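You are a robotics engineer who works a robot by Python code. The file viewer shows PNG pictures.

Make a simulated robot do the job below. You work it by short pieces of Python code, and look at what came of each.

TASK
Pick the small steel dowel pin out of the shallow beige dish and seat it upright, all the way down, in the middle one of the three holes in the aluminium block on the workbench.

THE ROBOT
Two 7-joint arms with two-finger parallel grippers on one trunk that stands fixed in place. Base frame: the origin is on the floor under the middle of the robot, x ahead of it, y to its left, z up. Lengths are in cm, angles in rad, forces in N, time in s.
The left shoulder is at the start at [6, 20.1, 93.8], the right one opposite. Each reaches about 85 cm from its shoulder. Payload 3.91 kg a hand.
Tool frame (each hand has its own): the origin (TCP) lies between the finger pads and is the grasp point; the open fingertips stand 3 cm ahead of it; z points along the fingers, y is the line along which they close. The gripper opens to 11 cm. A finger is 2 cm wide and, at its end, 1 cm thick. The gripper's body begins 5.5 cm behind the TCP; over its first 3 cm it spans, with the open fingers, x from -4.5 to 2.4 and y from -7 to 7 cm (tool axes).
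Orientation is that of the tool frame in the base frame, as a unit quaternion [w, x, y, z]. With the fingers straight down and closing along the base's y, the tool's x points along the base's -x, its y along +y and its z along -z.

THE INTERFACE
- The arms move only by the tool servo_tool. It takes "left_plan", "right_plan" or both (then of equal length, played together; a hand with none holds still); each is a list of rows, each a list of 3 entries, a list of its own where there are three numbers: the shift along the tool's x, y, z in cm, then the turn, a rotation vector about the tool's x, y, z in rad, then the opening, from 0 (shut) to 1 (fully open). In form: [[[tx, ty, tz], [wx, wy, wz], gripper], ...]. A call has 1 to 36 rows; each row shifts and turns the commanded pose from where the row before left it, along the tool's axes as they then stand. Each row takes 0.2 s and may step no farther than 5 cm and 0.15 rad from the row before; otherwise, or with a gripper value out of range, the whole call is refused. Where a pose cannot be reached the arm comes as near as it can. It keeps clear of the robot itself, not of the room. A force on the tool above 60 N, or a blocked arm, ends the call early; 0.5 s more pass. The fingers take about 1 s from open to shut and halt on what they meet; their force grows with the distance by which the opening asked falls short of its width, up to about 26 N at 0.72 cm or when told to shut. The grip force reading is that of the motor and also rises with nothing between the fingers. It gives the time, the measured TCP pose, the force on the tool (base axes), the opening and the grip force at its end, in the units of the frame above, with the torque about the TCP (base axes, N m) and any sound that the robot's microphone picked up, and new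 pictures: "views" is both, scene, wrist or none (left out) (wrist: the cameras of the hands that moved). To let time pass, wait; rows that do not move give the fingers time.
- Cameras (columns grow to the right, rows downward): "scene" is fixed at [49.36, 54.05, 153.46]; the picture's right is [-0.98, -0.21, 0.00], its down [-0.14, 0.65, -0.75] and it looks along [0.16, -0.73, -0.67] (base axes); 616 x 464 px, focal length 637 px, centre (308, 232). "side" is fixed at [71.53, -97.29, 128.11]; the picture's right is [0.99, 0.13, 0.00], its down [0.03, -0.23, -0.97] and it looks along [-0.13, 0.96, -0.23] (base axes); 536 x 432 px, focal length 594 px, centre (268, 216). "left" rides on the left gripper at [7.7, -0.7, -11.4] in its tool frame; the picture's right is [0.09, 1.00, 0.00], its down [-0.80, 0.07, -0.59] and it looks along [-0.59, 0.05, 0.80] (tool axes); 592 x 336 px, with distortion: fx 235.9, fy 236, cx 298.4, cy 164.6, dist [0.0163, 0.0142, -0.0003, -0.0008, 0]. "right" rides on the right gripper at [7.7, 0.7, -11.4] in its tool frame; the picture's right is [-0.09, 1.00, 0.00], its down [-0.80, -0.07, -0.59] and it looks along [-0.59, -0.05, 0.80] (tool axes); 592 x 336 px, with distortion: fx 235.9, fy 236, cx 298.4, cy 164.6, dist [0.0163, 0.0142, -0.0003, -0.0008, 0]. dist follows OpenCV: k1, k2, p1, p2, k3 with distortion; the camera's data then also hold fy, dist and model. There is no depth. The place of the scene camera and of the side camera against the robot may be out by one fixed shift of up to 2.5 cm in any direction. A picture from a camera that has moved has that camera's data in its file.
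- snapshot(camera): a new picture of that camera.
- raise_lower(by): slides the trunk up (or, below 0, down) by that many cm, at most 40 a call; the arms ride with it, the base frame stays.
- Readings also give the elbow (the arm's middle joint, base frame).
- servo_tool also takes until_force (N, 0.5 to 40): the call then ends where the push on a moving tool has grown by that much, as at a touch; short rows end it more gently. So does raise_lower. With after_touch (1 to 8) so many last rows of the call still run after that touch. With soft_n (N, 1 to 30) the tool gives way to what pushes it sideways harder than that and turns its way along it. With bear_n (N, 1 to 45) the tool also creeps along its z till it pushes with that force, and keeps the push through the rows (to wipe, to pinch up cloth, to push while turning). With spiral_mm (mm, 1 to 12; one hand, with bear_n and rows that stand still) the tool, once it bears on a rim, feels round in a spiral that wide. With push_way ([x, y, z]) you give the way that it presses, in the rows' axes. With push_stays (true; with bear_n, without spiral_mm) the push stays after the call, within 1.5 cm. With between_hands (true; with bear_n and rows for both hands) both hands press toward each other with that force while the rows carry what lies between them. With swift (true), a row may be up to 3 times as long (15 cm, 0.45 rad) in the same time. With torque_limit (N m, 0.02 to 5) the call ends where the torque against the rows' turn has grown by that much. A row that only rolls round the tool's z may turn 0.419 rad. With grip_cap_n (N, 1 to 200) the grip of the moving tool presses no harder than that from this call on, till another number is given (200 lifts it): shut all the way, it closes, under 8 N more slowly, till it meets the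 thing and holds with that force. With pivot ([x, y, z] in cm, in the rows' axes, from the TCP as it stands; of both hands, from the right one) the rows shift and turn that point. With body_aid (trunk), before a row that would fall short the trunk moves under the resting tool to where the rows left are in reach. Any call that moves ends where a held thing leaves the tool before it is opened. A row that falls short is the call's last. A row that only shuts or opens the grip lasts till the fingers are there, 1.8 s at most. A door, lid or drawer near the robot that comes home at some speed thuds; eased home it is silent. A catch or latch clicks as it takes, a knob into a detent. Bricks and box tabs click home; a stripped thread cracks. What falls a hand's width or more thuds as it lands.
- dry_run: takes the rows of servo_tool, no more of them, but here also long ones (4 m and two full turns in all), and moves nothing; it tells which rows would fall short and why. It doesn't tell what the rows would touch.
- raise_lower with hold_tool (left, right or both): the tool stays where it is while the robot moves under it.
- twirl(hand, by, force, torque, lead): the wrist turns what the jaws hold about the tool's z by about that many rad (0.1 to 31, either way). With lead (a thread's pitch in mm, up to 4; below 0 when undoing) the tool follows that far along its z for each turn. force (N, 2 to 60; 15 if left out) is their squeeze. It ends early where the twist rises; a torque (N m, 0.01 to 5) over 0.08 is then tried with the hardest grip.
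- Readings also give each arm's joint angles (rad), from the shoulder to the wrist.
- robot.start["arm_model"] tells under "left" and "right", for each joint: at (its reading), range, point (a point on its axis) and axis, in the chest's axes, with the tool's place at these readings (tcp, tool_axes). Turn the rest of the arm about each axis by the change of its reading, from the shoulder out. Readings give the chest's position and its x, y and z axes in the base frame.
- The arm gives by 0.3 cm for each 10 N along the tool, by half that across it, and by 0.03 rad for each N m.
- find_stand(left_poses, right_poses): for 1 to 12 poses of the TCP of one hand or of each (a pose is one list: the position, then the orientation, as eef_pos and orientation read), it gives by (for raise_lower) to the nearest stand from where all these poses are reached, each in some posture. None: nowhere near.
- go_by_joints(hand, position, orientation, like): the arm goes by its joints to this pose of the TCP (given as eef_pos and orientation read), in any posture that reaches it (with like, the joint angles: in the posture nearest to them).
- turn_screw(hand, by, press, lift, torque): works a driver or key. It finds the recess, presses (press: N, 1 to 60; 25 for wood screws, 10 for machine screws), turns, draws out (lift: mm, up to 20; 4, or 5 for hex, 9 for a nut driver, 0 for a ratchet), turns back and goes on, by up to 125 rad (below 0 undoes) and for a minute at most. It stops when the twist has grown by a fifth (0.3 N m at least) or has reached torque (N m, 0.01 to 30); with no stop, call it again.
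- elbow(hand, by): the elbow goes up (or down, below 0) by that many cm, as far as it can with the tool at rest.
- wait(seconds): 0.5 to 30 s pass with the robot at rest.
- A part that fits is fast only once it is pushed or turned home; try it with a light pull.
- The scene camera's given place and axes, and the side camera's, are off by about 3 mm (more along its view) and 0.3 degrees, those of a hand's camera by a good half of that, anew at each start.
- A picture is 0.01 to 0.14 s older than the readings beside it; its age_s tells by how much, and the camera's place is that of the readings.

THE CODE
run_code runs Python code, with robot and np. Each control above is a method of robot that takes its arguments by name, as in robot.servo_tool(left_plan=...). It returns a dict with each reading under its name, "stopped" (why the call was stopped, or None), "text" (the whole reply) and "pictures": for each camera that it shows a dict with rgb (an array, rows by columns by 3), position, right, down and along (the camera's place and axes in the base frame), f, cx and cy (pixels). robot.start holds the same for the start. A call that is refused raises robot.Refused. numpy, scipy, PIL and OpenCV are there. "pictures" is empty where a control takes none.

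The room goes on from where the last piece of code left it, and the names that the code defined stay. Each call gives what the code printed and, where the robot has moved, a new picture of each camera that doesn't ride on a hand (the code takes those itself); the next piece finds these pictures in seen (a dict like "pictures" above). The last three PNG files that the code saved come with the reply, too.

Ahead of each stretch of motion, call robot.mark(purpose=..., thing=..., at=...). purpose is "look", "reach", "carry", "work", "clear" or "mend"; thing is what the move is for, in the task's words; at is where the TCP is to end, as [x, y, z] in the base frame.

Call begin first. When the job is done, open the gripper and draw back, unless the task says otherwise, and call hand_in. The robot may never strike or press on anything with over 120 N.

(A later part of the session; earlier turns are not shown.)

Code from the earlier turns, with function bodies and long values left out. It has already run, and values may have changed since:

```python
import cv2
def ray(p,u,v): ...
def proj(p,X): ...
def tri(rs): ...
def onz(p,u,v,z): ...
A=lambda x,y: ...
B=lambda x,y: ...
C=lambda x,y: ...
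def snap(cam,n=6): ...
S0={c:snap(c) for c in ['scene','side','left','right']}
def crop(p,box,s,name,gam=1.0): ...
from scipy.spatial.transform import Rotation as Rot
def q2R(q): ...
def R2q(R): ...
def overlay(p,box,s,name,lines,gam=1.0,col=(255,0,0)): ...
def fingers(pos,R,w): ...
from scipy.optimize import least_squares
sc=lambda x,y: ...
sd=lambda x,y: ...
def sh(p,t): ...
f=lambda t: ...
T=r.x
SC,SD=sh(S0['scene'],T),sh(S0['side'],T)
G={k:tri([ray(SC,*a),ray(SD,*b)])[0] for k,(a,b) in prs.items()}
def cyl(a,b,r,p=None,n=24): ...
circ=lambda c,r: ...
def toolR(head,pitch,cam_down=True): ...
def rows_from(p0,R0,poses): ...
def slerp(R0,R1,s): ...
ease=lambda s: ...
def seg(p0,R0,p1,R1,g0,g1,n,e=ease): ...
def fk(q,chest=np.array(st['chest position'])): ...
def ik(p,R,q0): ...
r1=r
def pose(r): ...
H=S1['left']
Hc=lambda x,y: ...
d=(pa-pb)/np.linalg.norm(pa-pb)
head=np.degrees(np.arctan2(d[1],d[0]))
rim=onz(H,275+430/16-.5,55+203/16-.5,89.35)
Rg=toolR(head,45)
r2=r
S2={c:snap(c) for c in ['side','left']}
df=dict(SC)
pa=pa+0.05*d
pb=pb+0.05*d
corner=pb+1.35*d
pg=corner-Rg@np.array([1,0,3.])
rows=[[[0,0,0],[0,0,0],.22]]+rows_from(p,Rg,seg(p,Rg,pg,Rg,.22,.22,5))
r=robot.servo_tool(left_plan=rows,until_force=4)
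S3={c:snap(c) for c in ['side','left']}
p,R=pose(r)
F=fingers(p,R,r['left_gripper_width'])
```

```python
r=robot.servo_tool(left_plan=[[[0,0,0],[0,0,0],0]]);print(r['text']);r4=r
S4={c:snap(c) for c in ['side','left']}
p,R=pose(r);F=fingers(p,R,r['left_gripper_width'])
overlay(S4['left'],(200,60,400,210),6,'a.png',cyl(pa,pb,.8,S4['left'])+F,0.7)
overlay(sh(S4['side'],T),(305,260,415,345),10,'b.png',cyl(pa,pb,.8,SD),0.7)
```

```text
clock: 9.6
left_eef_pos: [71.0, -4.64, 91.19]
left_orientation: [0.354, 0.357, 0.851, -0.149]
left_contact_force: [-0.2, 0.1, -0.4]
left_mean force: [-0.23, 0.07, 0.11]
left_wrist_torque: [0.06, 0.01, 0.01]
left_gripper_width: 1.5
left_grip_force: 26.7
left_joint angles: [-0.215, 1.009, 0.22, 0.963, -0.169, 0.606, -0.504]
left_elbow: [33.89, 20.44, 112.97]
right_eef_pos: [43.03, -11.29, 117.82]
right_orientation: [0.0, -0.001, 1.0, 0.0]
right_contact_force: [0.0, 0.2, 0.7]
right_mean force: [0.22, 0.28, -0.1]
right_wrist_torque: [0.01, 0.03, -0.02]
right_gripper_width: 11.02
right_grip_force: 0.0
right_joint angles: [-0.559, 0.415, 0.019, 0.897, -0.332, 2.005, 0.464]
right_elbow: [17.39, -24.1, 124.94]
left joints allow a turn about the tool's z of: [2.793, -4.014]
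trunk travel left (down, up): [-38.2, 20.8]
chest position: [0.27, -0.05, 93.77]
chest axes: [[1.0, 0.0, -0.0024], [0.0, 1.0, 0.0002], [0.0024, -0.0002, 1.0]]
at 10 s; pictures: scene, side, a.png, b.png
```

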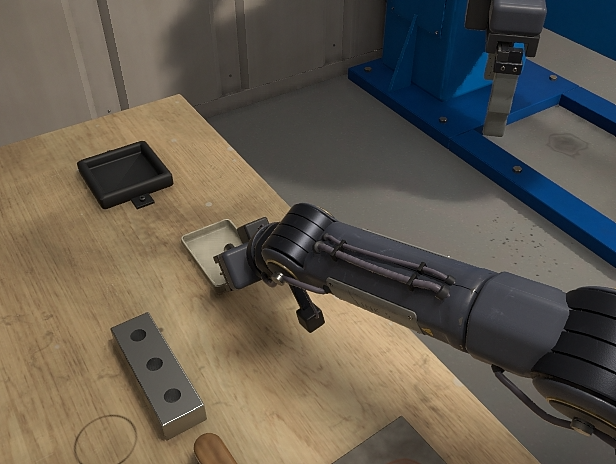

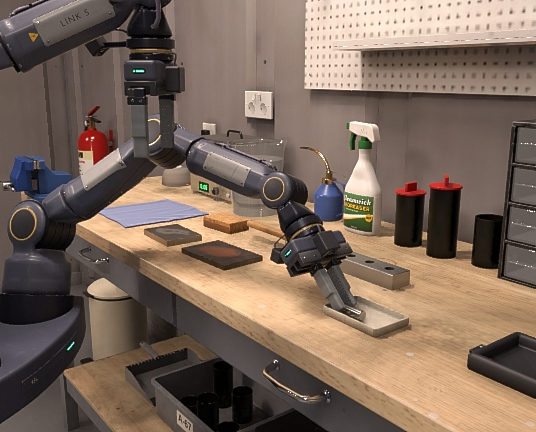

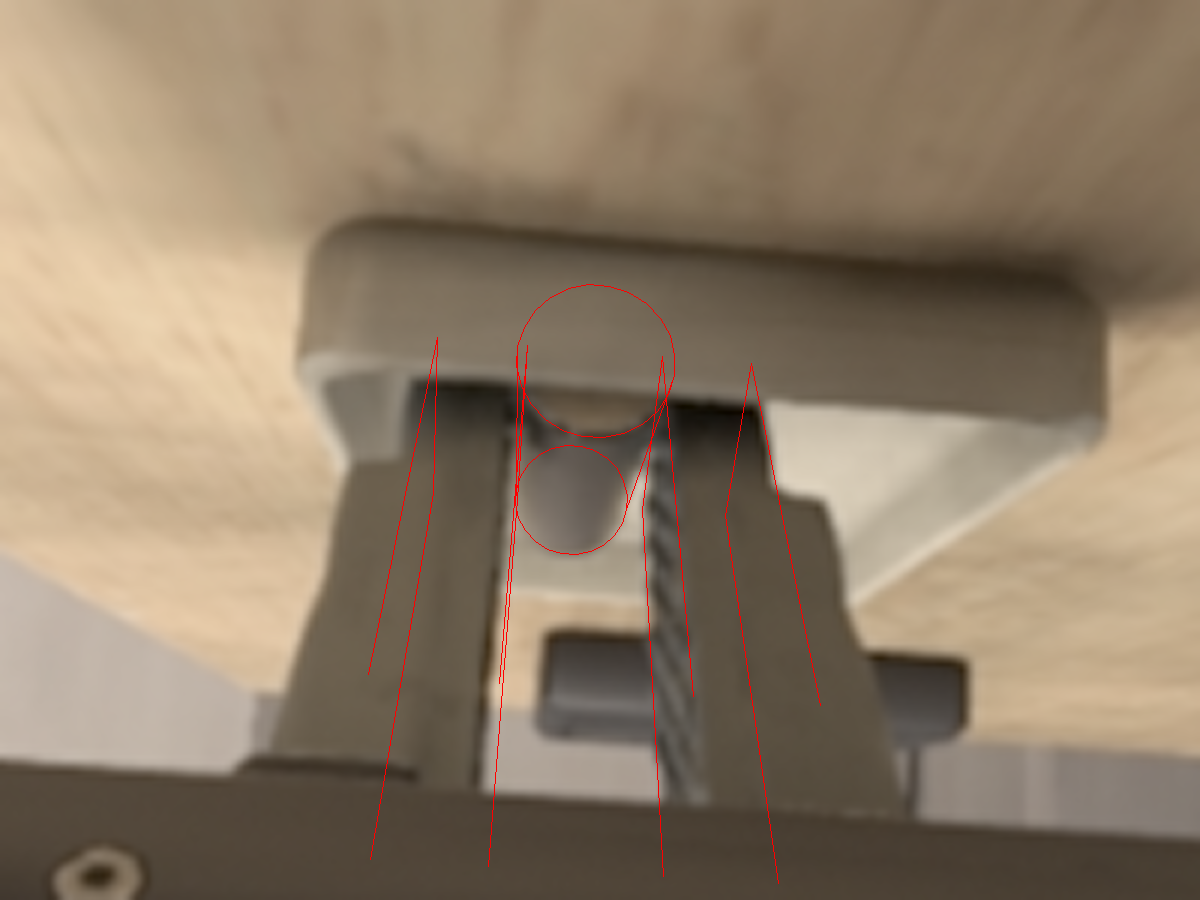

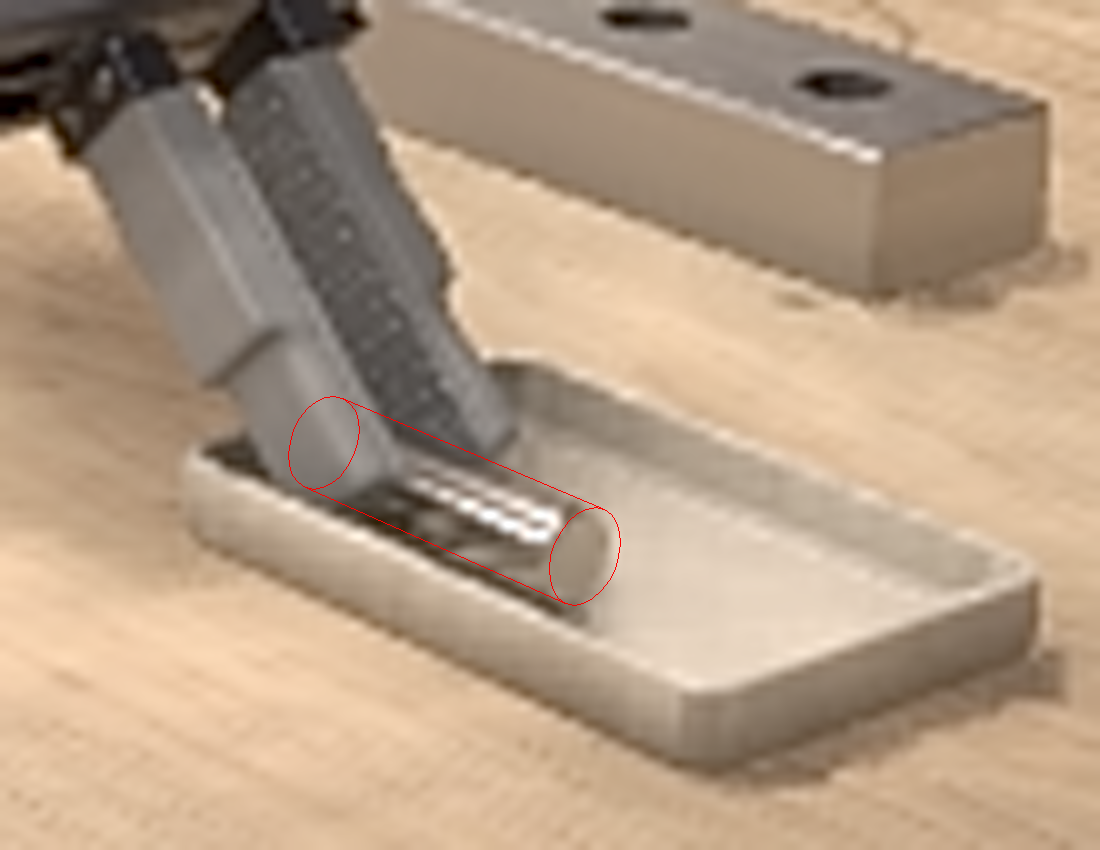

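```python
p,R=pose(r4)
tip_t=R.T@(pa-p);tip_t[1]=0;ax_t=R.T@d;print(tip_t,ax_t)
HD=15
Ri=toolR(HD,45,False)
hole=G['h_mid']+[0.0,0,0.05]
pi_=hole+[0,0,2]-Ri@tip_t
def trap(n,k):
    v=np.array([min(1,ease((i+.5)/k),ease((n-i-.5)/k)) for i in range(n)]);return np.cumsum(v)/v.sum()
N=27
s=np.r_[np.zeros(3),trap(N-3,5)]
poses=[]
for i in range(N):
    pp=p+(pi_-p)*s[i]
    pp[2]=p[2]+(pi_[2]+1.0-p[2])*ease((i+1)/11)-1.0*ease((i+1-(N-8))/8)
    poses.append((pp,toolR(head+(HD-head)*s[i],45)@Rot.from_rotvec([0,0,np.pi*s[i]]).as_matrix(),0))
rows=rows_from(p,R,poses)
print(max(np.linalg.norm(x[1]) for x in rows),np.abs(poses[-1][1]-Ri).max())
q=np.array(r4['left_joint angles'])
for pp,RR,_ in poses[::2]:
    q,e=ik(pp,RR,q);print(pp+RR@tip_t,q,round(e,2))
dr=robot.dry_run(left_plan=rows);print(dr['text'])
if 'every row' in dr['text']:
    robot.mark(purpose="carry",thing="steel dowel pin",at=[float(v) for v in pi_-[0,0,4.5]])
    r=robot.servo_tool(left_plan=rows);print(pi_,r['text']);r5=r
    S5={c:snap(c) for c in ['scene','side','left']}
    p,R=pose(r);tp=p+R@tip_t;top=tp-5.97*(R@ax_t)
    HL=[circ(G[k],.95) for k in('h_near','h_mid','h_far')]
    for c,box,sc_,nm in(('left',(190,70,410,220),5,'a.png'),('scene',(105,300,205,410),9,'b.png'),('side',(325,200,420,295),10,'c.png')):
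        pc=S5[c] if c=='left' else sh(S5[c],T)
        overlay(pc,box,sc_,nm,cyl(tp,top,.8,pc)+HL,0.7)
```

```text
[-2.646  0.     5.814] [-0.705  0.005  0.709]
0.1321176614333809 1.1102230246251565e-16
[75.21  -8.89  89.126] [-0.219  1.022  0.215  0.939 -0.17   0.619 -0.499] 0.0
[75.21  -8.89  90.451] [-0.229  1.01   0.213  0.919 -0.17   0.65  -0.492] 0.0
[75.236 -8.694 92.68 ] [-0.244  0.989  0.211  0.888 -0.181  0.697 -0.501] 0.0
[75.371 -7.575 95.048] [-0.257  0.953  0.204  0.875 -0.241  0.724 -0.608] 0.0
[75.553 -5.791 96.655] [-0.265  0.915  0.193  0.881 -0.334  0.733 -0.779] 0.0
[75.728 -3.858 96.928] [-0.269  0.89   0.18   0.9   -0.43   0.726 -0.954] 0.0
[75.906 -1.764 96.387] [-0.27   0.873  0.162  0.925 -0.528  0.716 -1.127] 0.0
[76.091  0.513 95.779] [-0.273  0.864  0.143  0.937 -0.623  0.722 -1.303] 0.0
[76.275  2.981 95.172] [-0.275  0.861  0.127  0.938 -0.713  0.743 -1.487] 0.0
[76.447  5.626 94.63 ] [-0.277  0.864  0.113  0.928 -0.793  0.778 -1.684] 0.0
[76.596  8.416 94.066] [-0.275  0.875  0.102  0.909 -0.864  0.82  -1.892] 0.0
[76.715 11.27  93.467] [-0.272  0.892  0.092  0.884 -0.925  0.867 -2.109] 0.0
[76.78  13.164 93.056] [-0.267  0.908  0.087  0.864 -0.961  0.899 -2.256] 0.0
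[76.791 13.503 92.908] [-0.266  0.911  0.086  0.862 -0.967  0.903 -2.281] 0.0
every row is in reach
[74.627 12.923 98.891] clock: 15.2
left_eef_pos: [74.48, 12.94, 98.87]
left_orientation: [-0.049, 0.916, 0.122, 0.38]
left_contact_force: [-0.2, 0.3, -1.4]
left_wrist_torque: [0.02, 0.02, -0.04]
left_gripper_width: 1.5
left_grip_force: 26.4
left_joint angles: [-0.267, 0.888, 0.087, 0.892, -0.976, 0.899, -2.265]
left_elbow: [31.22, 21.05, 116.17]
right_eef_pos: [43.03, -11.27, 117.82]
right_orientation: [0.0, -0.001, 1.0, 0.0]
right_contact_force: [-0.3, -0.7, 0.2]
right_wrist_torque: [-0.01, 0.03, 0.03]
right_gripper_width: 11.02
right_grip_force: 0.1
right_joint angles: [-0.56, 0.415, 0.019, 0.897, -0.332, 2.004, 0.464]
right_elbow: [17.39, -24.1, 124.94]
left joints allow a turn about the tool's z of: [0.698, -5.934]
trunk travel left (down, up): [-38.2, 20.8]
chest position: [0.27, -0.04, 93.77]
chest axes: [[1.0, 0.0, -0.0024], [0.0, 1.0, 0.0001], [0.0024, -0.0001, 1.0]]
at 15 s; pictures: scene, side, a.png, b.png, c.png
```

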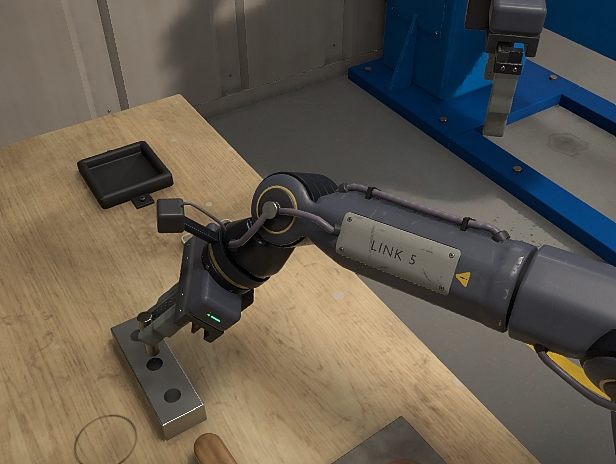

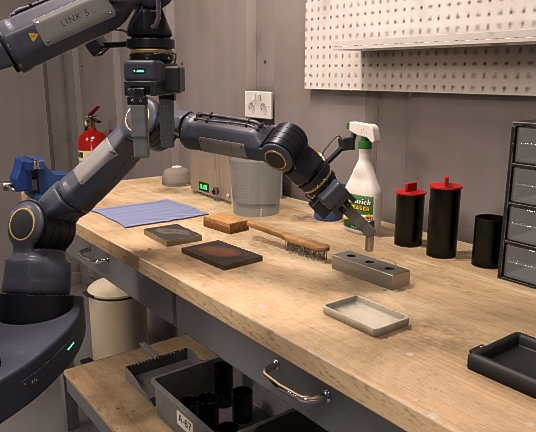

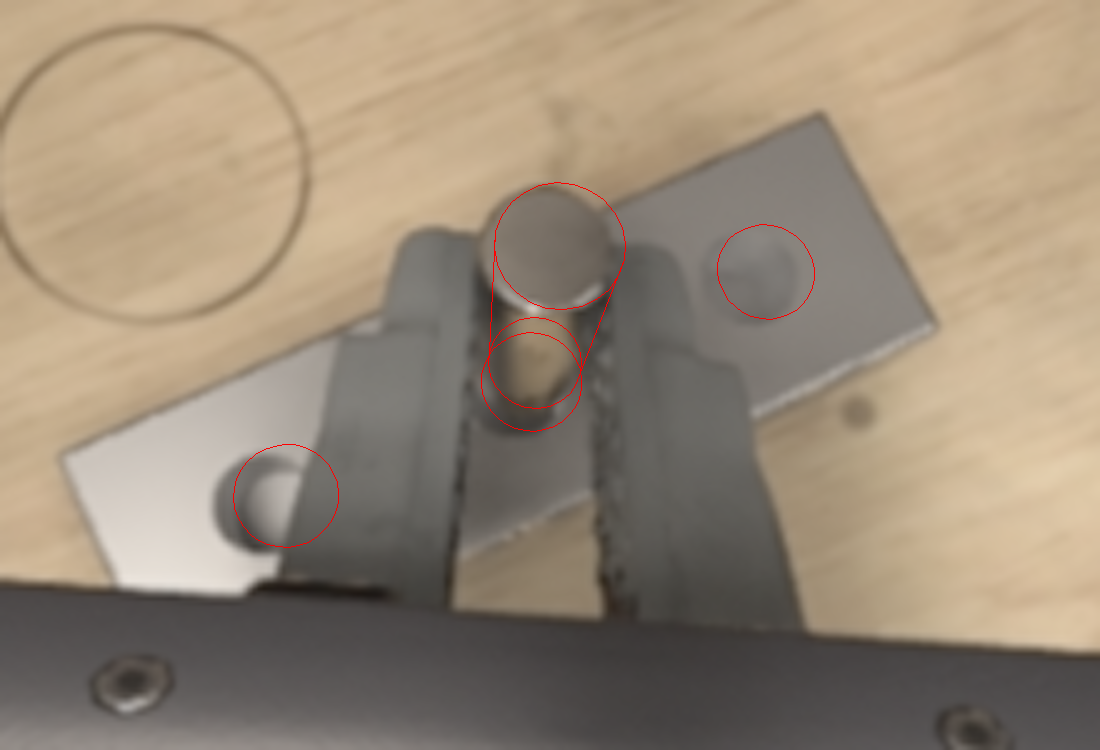

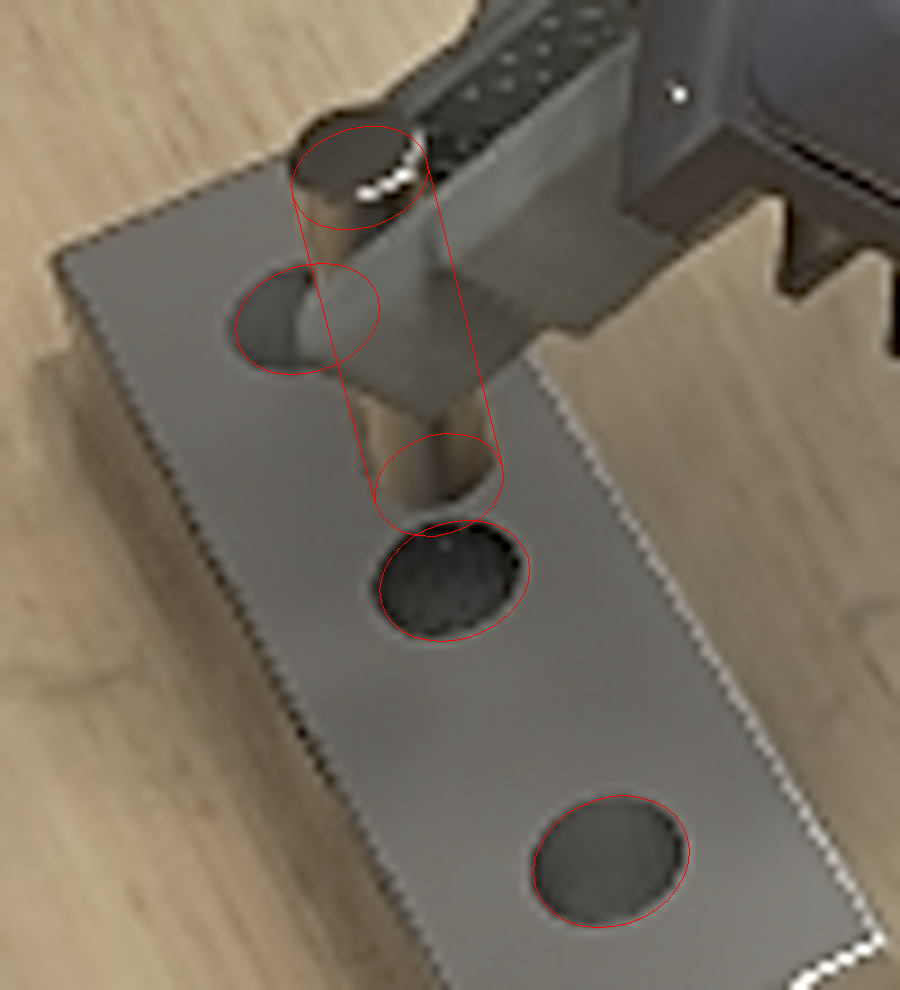

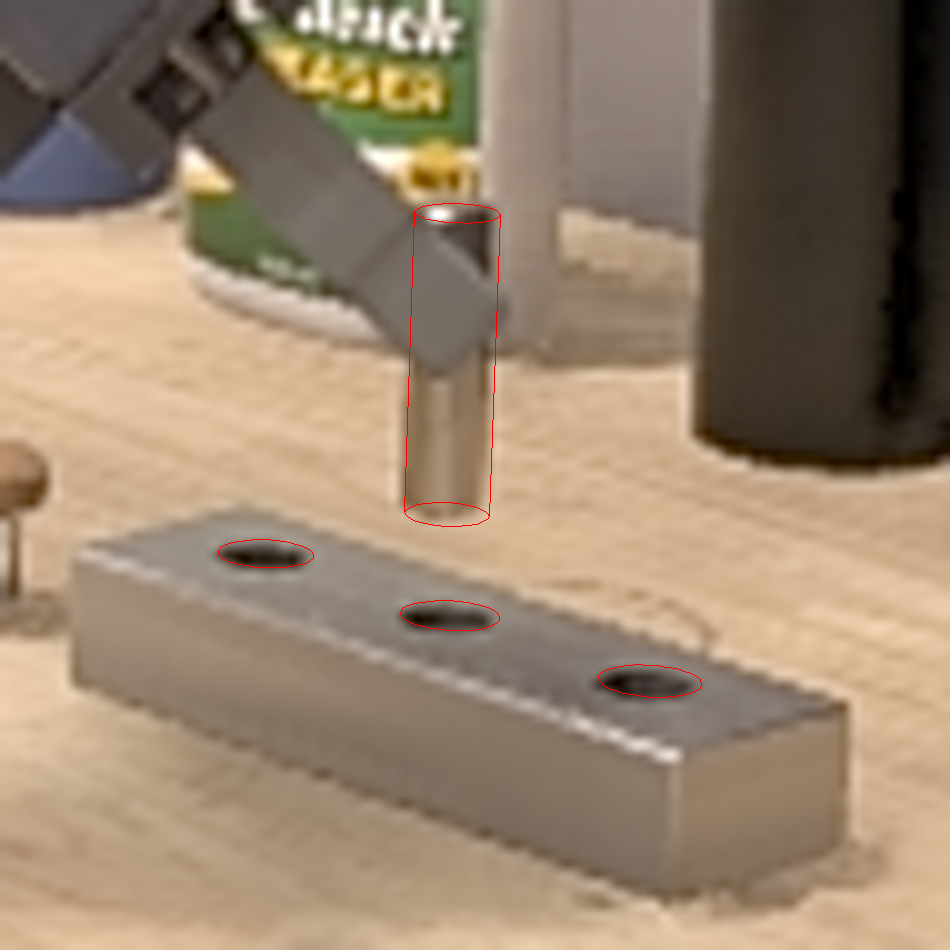

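```python
S5['left']=snap('left',16)
def cs(p,box,s,name,lo_=None,hi_=None):
    q=dict(p);a=p['rgb'][box[1]:box[3],box[0]:box[2]]
    l,h=np.percentile(a,[0.5,99]) if lo_ is None else (lo_,hi_)
    q['rgb']=(p['rgb']-l)/(h-l)*255;crop(q,box,s,name);return q
Hq=cs(S5['left'],(225,85,385,195),8,'a.png',40,190)
Cq=cs(sh(S5['scene'],T),(128,305,178,377),14,'b.png',0,140)
Dq=cs(sh(S5['side'],T),(350,215,392,270),18,'c.png')
print(tp,top,R@ax_t)
```

```text
[76.651 13.508 92.889] [76.616 13.545 98.859] [ 0.006 -0.006 -1.   ]
at 15 s; pictures: a.png, b.png, c.png
```

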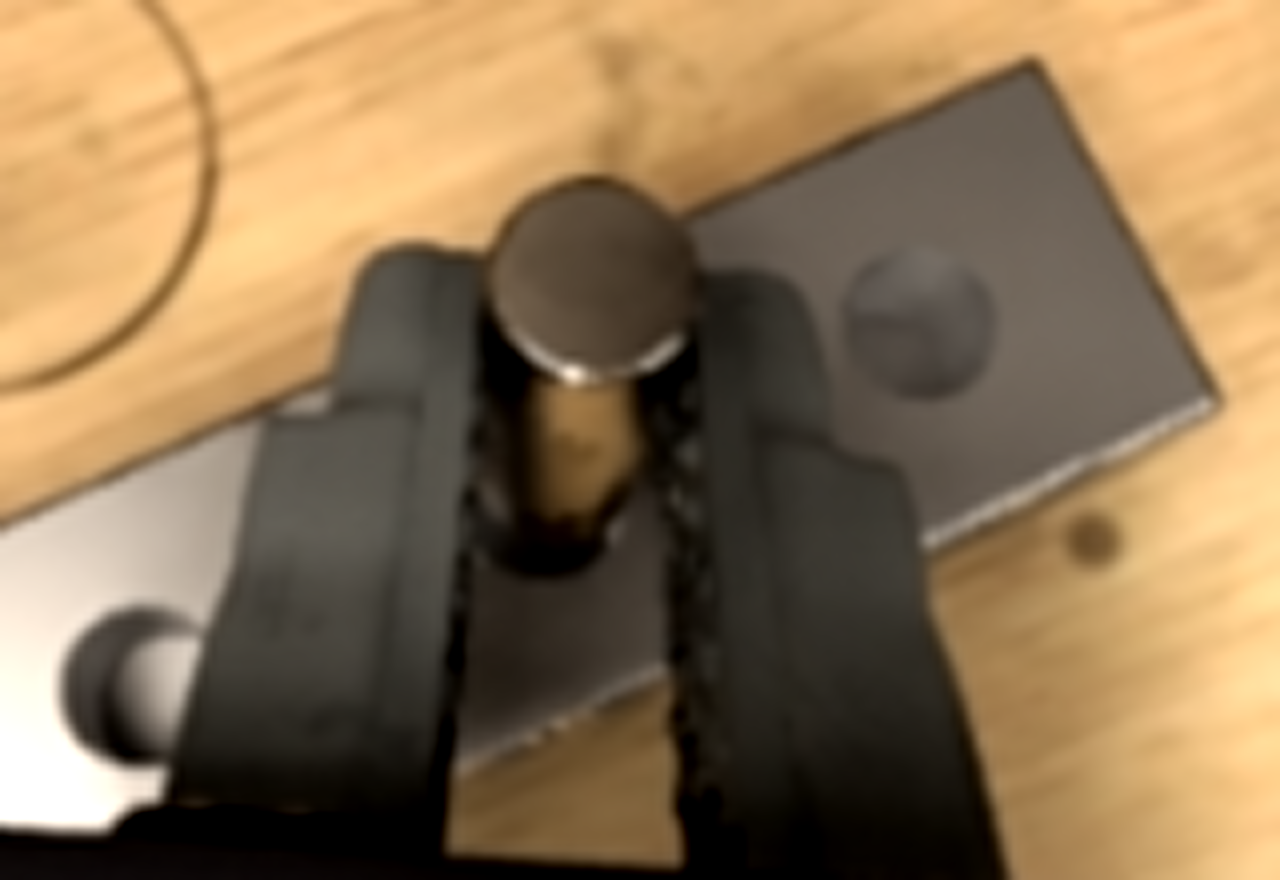

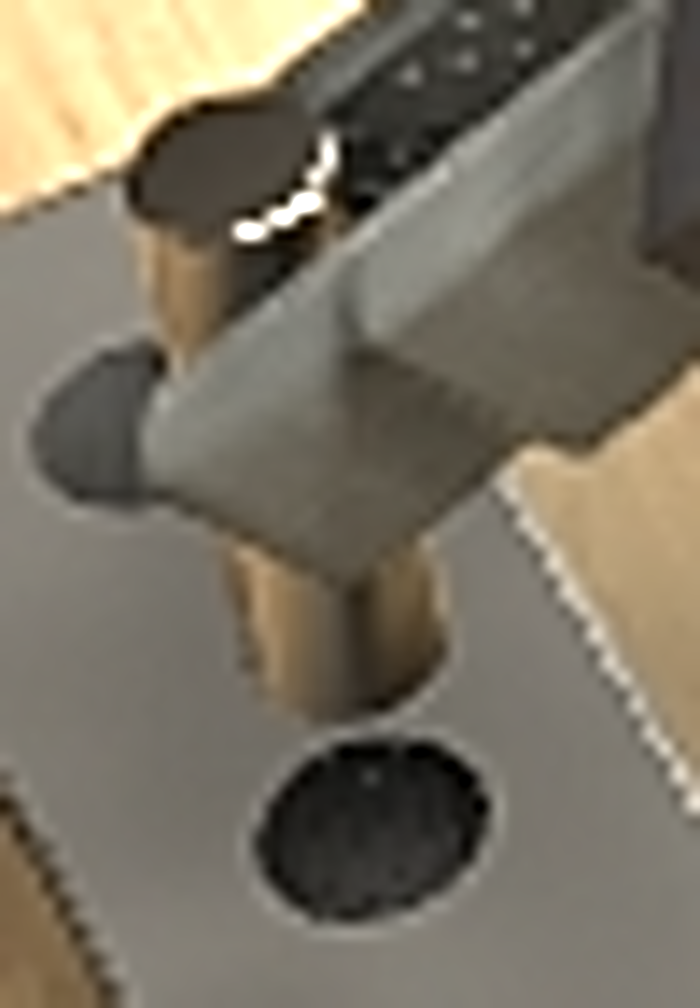

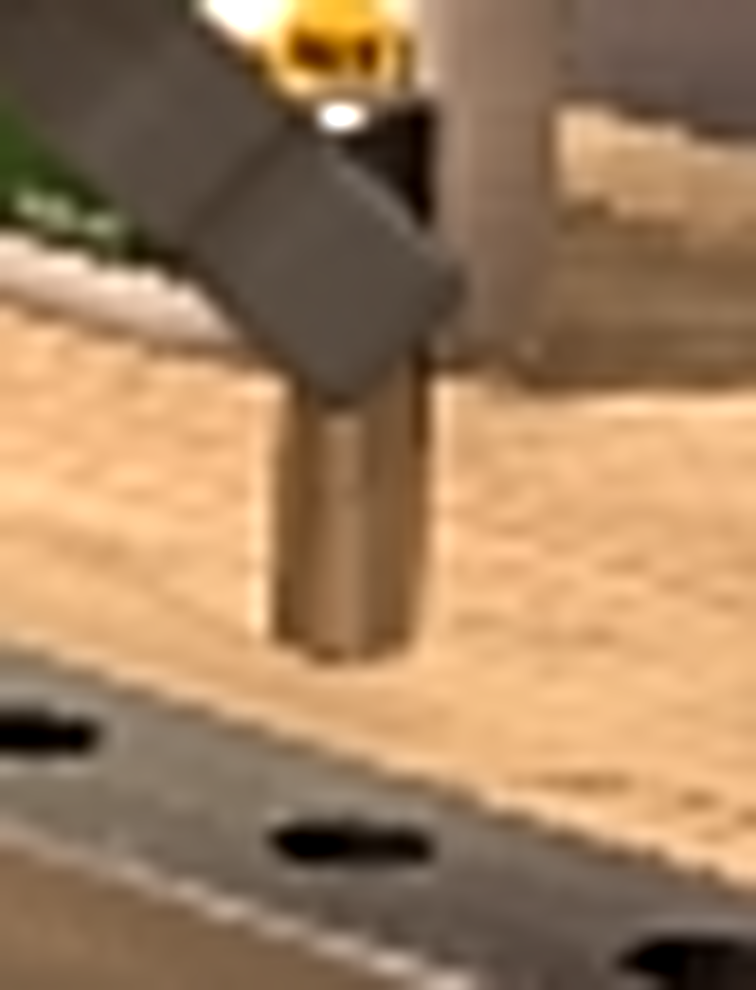

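```python
cv=lambda box,s:(lambda x,y:np.array((box[0]+x/s-.5,box[1]+y/s-.5)))
fC,fD,fH=cv((128,305),14),cv((350,215),18),cv((225,85),8)
data={'C':(Cq,fC,{'top':[(125,185),(150,135),(200,103),(255,92),(305,108),(338,150),(315,208),(250,240),(185,243),(140,220)],
 'bot':[(262,690),(290,717),(330,725),(380,712),(425,680),(449,635)],'sil':[(135,240),(155,325),(224,570),(248,665),(432,545),(447,610)],
 'h0':[(255,842),(275,785),(320,748),(385,735),(450,752),(491,808),(470,868),(420,908),(350,923),(285,900)],'h1':[(30,440),(65,375),(140,340),(60,492),(120,508)]}),
 'D':(Dq,fD,{'sil':[(280,400),(272,600),(434,130),(431,400),(421,600)],'bot':[(345,667)],'top':[(362,96)],'h0':[(266,840),(439,850),(352,822),(352,868)]}),
 'H':(Hq,fH,{'top':[(592,175),(488,278),(698,278),(590,384),(520,205),(668,205),(520,355),(665,355)],'h0':[(545,578),(490,560),(595,558)],
 'h1':[(843,323),(996,323),(920,246),(920,400)],'h2':[(60,686),(143,606),(143,767),(85,628),(85,745)],'bot':[(565,542)]})}
th=np.linspace(0,2*np.pi,721)
def projN(p,X):
    dd=X-p['position'];c=np.c_[dd@p['right'],dd@p['down'],dd@p['along']]
    K=np.array([[p['f'],0,p['cx']],[0,p.get('fy',p['f']),p['cy']],[0,0,1]])
    return cv2.projectPoints(c,np.zeros(3),np.zeros(3),K,np.array(p.get('dist',np.zeros(5))))[0][:,0]
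def ring(c,n,r):
    e1=np.cross(n,[1,0,0]);e1/=np.linalg.norm(e1);e2=np.cross(n,e1)
    return c+r*(np.outer(np.cos(th),e1)+np.outer(np.sin(th),e2))
def sdist(P2,uv):
    i=np.argmin(np.linalg.norm(P2[:-1]-uv,axis=1));t=P2[i+1]-P2[i];t/=np.linalg.norm(t);w=uv-P2[i]
    return t[0]*w[1]-t[1]*w[0]
def res(x,use='CDH'):
    b,t,rp_,h,rh,dv=x[0:3],x[3:6],x[6],x[7:10],x[10],np.r_[x[11:13],0]
    off={'C':np.zeros(3),'D':x[13:16],'H':x[16:19]};n=(t-b)/np.linalg.norm(t-b);out=[];z=np.array([0,0,1.])
    rg={'top':ring(t,n,rp_),'bot':ring(b,n,rp_),'h0':ring(h,z,rh),'h1':ring(h+dv,z,rh),'h2':ring(h-dv,z,rh)}
    for k in use:
        pc,ff,D=data[k];pc=sh(pc,off[k])
        for nm,pts in D.items():
            if nm=='sil':
                for uv in pts:
                    o,dd=ray(pc,*ff(*uv));m=np.cross(dd,n);m/=np.linalg.norm(m)
                    out.append((abs((b-o)@m)-rp_)*pc['f']/np.linalg.norm(b-o))
            else:
                P2=projN(pc,rg[nm]);out+=[sdist(P2,ff(*uv)) for uv in pts]
    return np.r_[out,x[13:19]*1.0]
x0=np.r_[tp,top,.8,G['h_mid'],.93,3.55,-3.57,np.zeros(6)]
for use in('CD','CDH'):
    f_=least_squares(res,x0,args=(use,),diff_step=None,x_scale=1.0,jac='3-point');x=f_.x
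    print(use,'bot',x[:3],'top',x[3:6],'r',x[6],'hole',x[7:10],x[10],x[11:],'rms',np.sqrt(np.mean(f_.fun**2)))
    print(' offset',x[7:10]-x[:3],'axis',(x[3:6]-x[:3])/np.linalg.norm(x[3:6]-x[:3]))
# depth of the holes from the floor's edge seen in the outer hole
Hs=sh(Hq,x[16:19]);hc=x[7:10]-np.r_[x[11:13],0]
for dep in(2,2.25,2.5,2.75,3):
    P2=projN(Hs,ring(hc-[0,0,dep],np.array([0,0,1.]),x[10]));print(dep,(P2.min(0)+.5-[225,85])*8)
```

```text
CD bot [76.778 13.342 93.163] top [76.742 13.32  98.999] r 0.7916850789548187 hole [76.923 13.477 90.857] 0.9517667549143137 [ 3.582 -3.584  0.233 -0.019  0.098  0.     0.     0.   ] rms 0.15235002583286605
 offset [ 0.145  0.135 -2.306] axis [-0.006 -0.004  1.   ]
CDH bot [76.669 13.491 93.382] top [76.627 13.525 99.264] r 0.7860446274920287 hole [76.81  13.625 91.092] 0.9422989584645763 [ 3.555 -3.549  0.116  0.036  0.363  0.262 -0.147 -0.002] rms 0.1882799270959716
 offset [ 0.141  0.134 -2.29 ] axis [-0.007  0.006  1.   ]
2 [ 93.911 629.598]
2.25 [ 97.813 632.629]
2.5 [101.635 635.598]
2.75 [105.377 638.506]
3 [109.043 641.355]
at 15 s; pictures: none, as the robot has not moved
```

```python
fit=x.copy()
p,R=pose(r5)
tgt=p+[0.12,0.135,-1.9]
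r=robot.servo_tool(left_plan=rows_from(p,R,seg(p,R,tgt,R,0,0,5)));print(tgt,r['text'][:330]);r6=r
S6={c:snap(c,8) for c in ['scene','side','left']}
hc=fit[7:10]
for c,box,sc_,nm,off in(('left',(265,95,335,165),13,'a.png',fit[16:19]),('scene',(128,315,178,380),14,'b.png',T),('side',(350,225,392,275),18,'c.png',T+fit[13:16])):
    pc=sh(S6[c],off)
    overlay(pc,box,sc_,nm,cyl(hc+[0,0,.4],hc+[0,0,6.28],.79,pc)+[circ(hc,.945)],0.7)
```

```text
[74.6   13.075 96.97 ] clock: 16.9
left_eef_pos: [74.6, 13.12, 97.0]
left_orientation: [-0.051, 0.916, 0.121, 0.379]
left_contact_force: [-0.5, -0.1, -1.1]
left_wrist_torque: [0.01, 0.01, -0.01]
left_gripper_width: 1.36
left_grip_force: 26.6
left_joint angles: [-0.26, 0.902, 0.072, 0.923, -0.991, 0.859, -2.234]
left_elbow: [31.65, 21.18, 115.71]
right
at 17 s; pictures: scene, side, a.png, b.png, c.png
```

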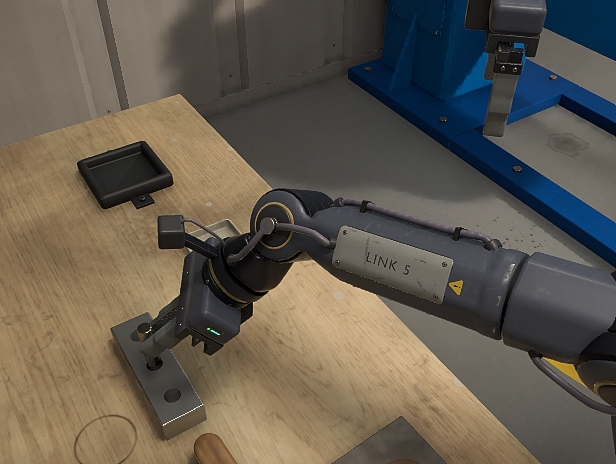

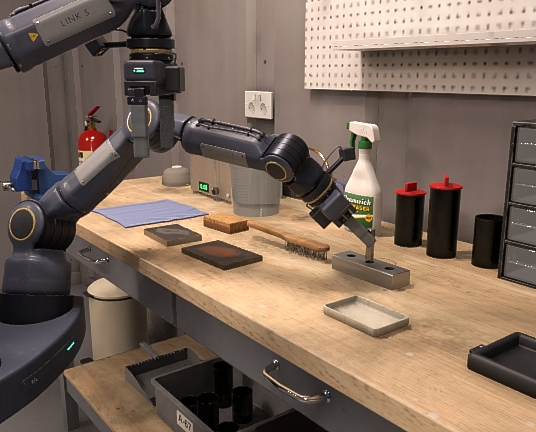

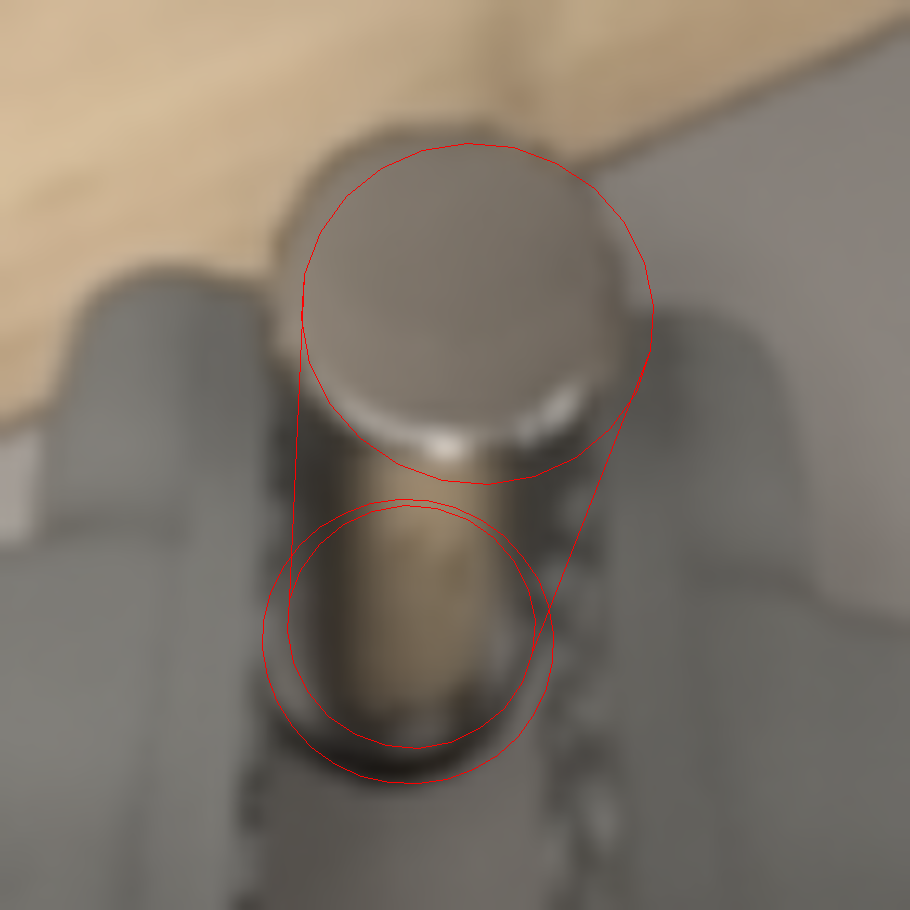

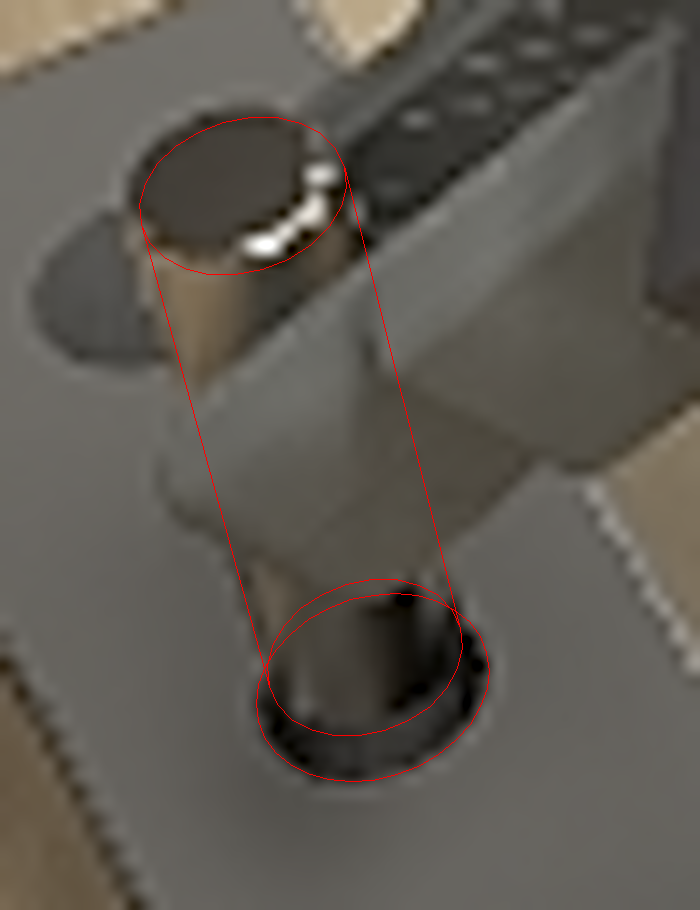

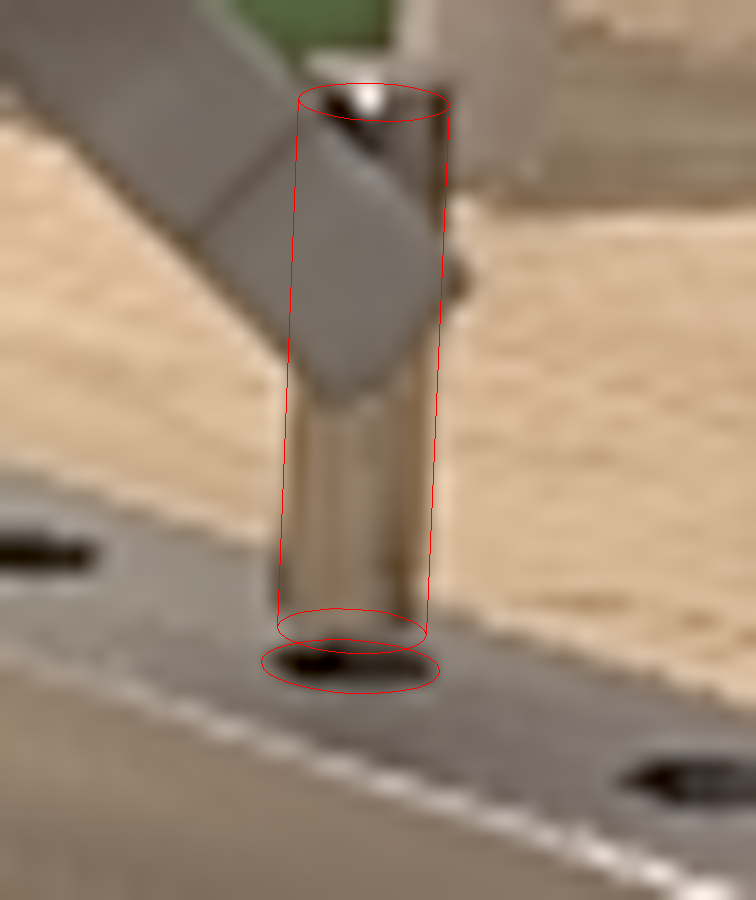

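```python
p,R=pose(r6)
robot.mark(purpose="work",thing="steel dowel pin into the middle hole",at=[float(v) for v in p-[0,0,3.1]])
dz=[.15,.2,.2,.25,.35,.4,.35,.25,.2,.15,.12,.1,.1,.1,.1,.1,.1,.1,.1,.1]
dn=Ri.T@np.array([0,0,-1.])
r=robot.servo_tool(left_plan=[[[float(v) for v in dn*a],[0,0,0],0] for a in dz],until_force=5);print(sum(dz),r['text']);r7=r
S7={c:snap(c,8) for c in ['scene','side','left']}
dzz=p[2]-pose(r)[0][2];print('down',dzz)
for c,box,sc_,nm,off in(('left',(225,75,385,195),7,'a.png',fit[16:19]),('scene',(128,325,188,390),14,'b.png',T),('side',(345,230,400,280),18,'c.png',T+fit[13:16])):
    pc=sh(S7[c],off)
    overlay(pc,box,sc_,nm,[circ(hc,.945),circ(hc+[0,0,6.33-dzz],.79)],0.7)
```

```text
3.52 clock: 21.2
left_eef_pos: [74.71, 13.04, 94.03]
left_orientation: [-0.052, 0.915, 0.121, 0.382]
left_contact_force: [0.3, -0.9, 0.7]
left_wrist_torque: [0.02, -0.01, 0.03]
left_gripper_width: 1.49
left_grip_force: 25.8
left_joint angles: [-0.258, 0.925, 0.037, 0.979, -1.028, 0.787, -2.161]
left_elbow: [31.94, 21.01, 115.18]
right_eef_pos: [43.04, -11.27, 117.81]
right_orientation: [0.0, -0.001, 1.0, 0.0]
right_contact_force: [0.5, 0.2, -0.2]
right_wrist_torque: [-0.02, -0.01, 0.0]
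right_gripper_width: 11.02
right_grip_force: 0.2
right_joint angles: [-0.559, 0.415, 0.019, 0.897, -0.332, 2.005, 0.464]
right_elbow: [17.54, -24.0, 125.48]
left joints allow a turn about the tool's z of: [0.873, -5.934]
trunk travel left (down, up): [-38.2, 20.8]
chest position: [0.27, -0.04, 93.76]
chest axes: [[1.0, 0.0, -0.0023], [0.0, 1.0, 0.0001], [0.0023, -0.0001, 1.0]]
stopped in row 19 (left hand): the force on the tool changed by as much as was asked; the commanded pose now lies on the row's line, as far along as the tool got
down 2.969999999999999
at 21 s; pictures: scene, side, a.png, b.png, c.png
```

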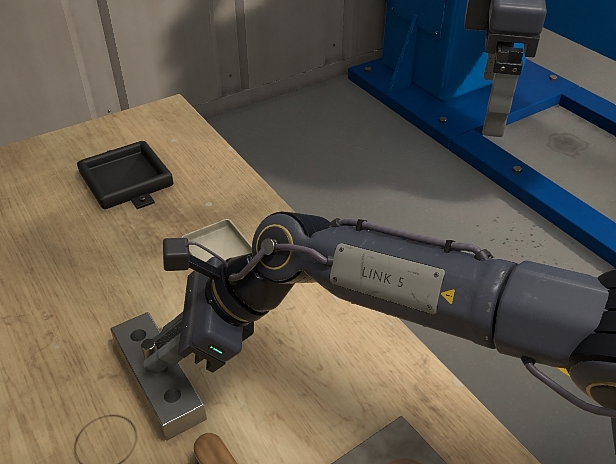

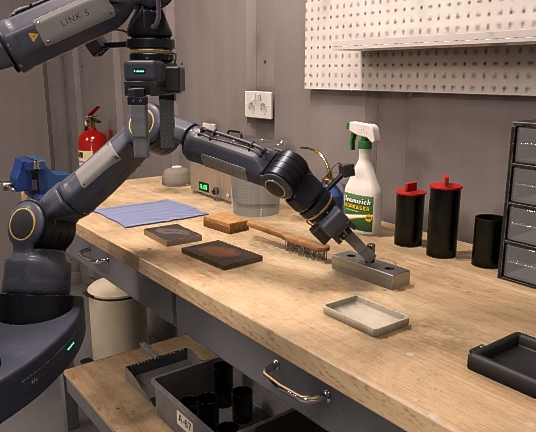

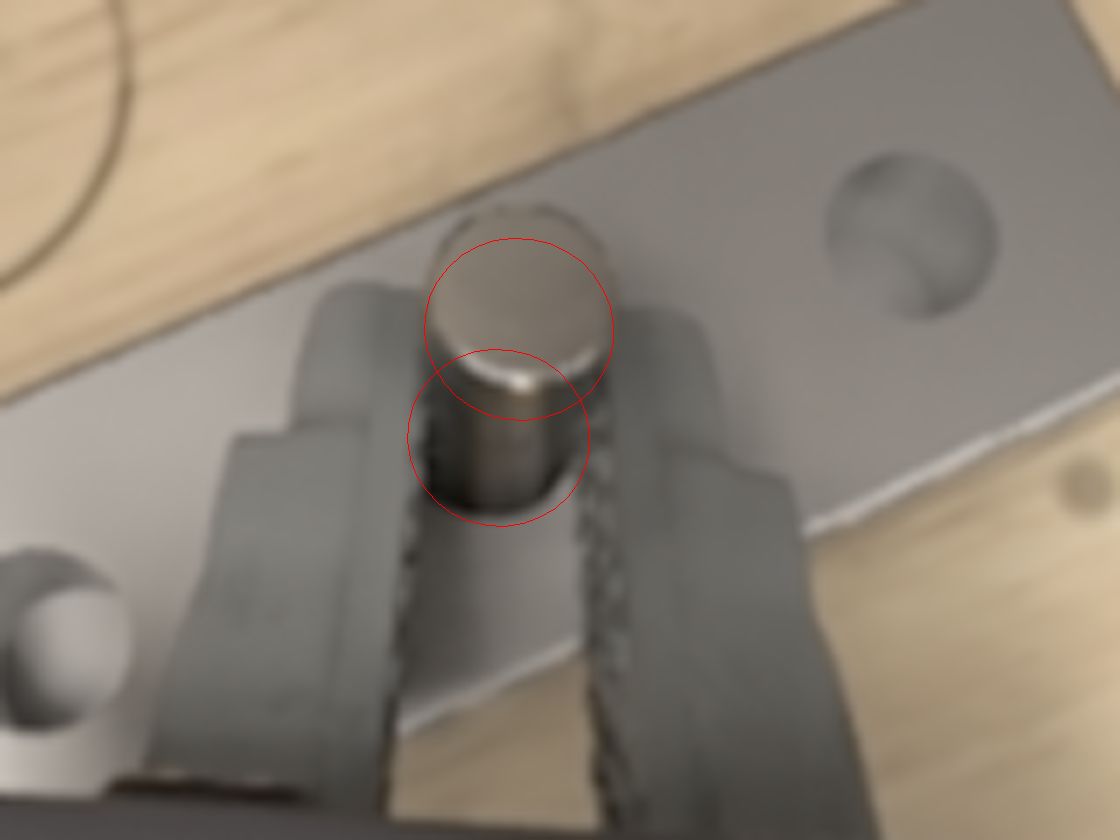

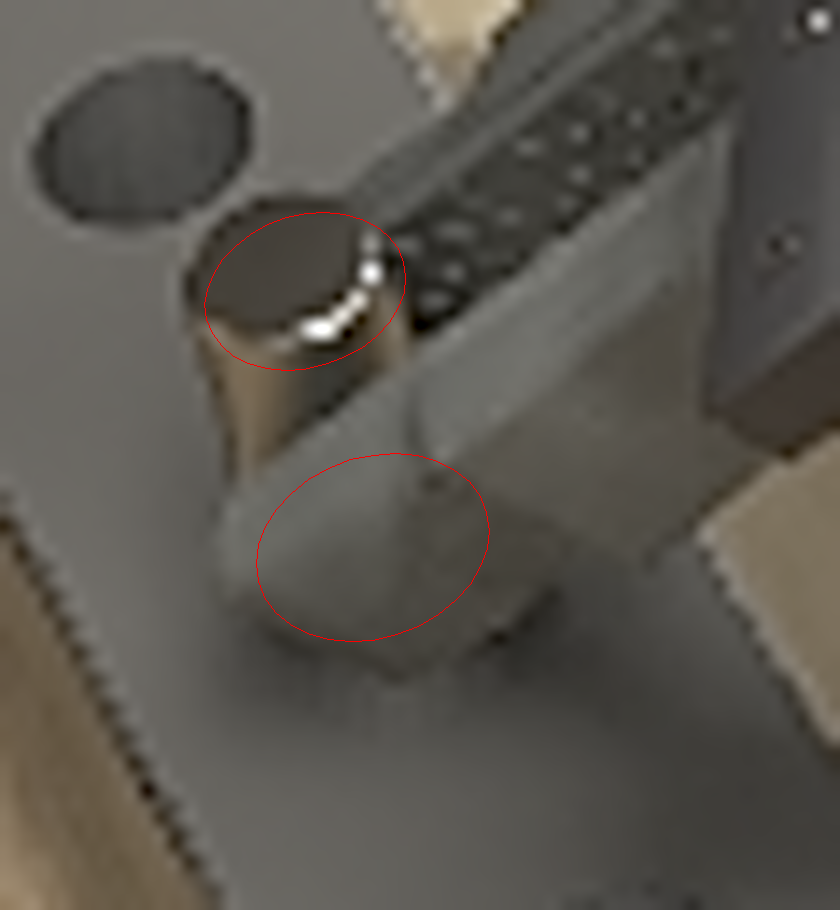

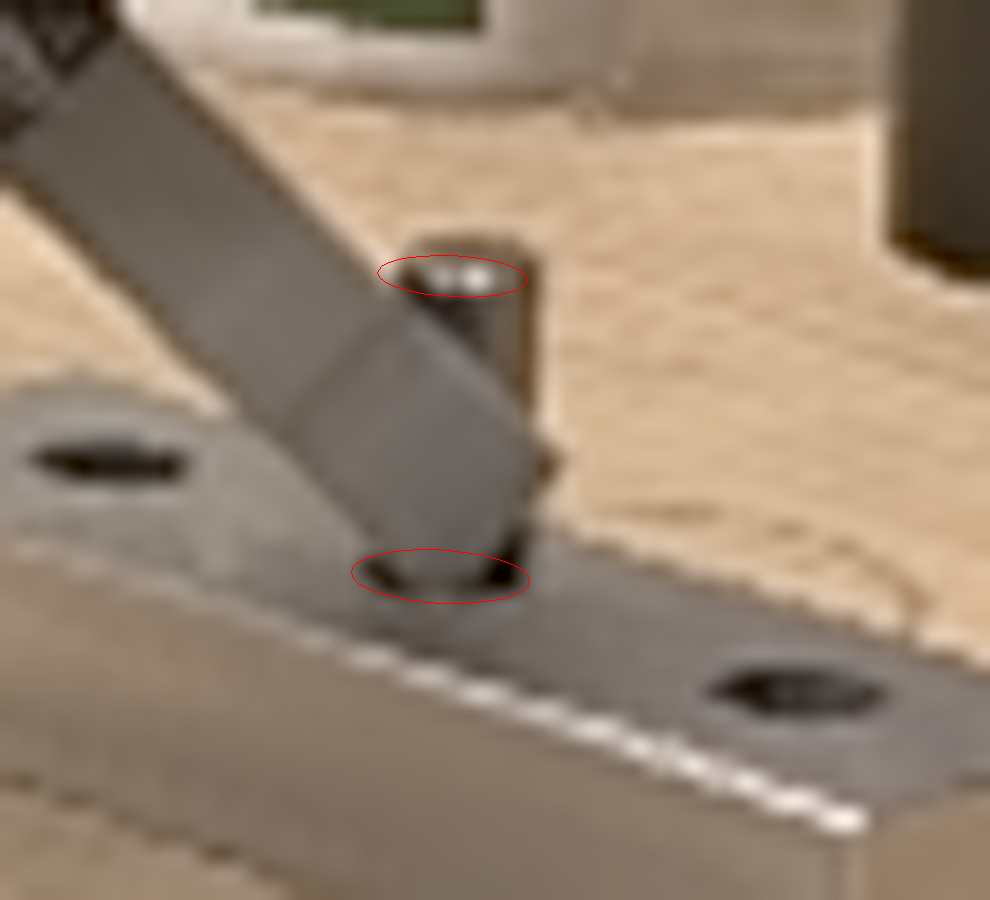

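```python
H7=sh(snap('left',16),fit[16:19])
box=(208,145,252,187)
q_=cs(H7,box,20,'a.png')
c2=onz(H7,225+38/7-.5,75+639/7-.5,hc[2]);print(c2,hc-np.r_[fit[11:13],0])
overlay(q_,box,20,'b.png',[circ(c2,.945)]+[circ(c2-[0,0,dp],.945) for dp in(2.0,2.5,3.0)])
print('block height',[onz(SD,*B(660,287),90.8)], [ (z,proj(SD,np.r_[onz(SD,*B(660,285),90.8)[:2],z]),B(660,397)) for z in(88.1,88,87.9,87.8)])
```

```text
[73.313 17.293 91.092] [73.255 17.174 91.092]
block height [array([80.556,  5.725, 90.8  ])] [(88.1, array([391.274, 289.239]), (392.0, 289.125)), (88, array([391.247, 289.76 ]), (392.0, 289.125)), (87.9, array([391.221, 290.28 ]), (392.0, 289.125)), (87.8, array([391.194, 290.8  ]), (392.0, 289.125))]
at 21 s; pictures: a.png, b.png
```

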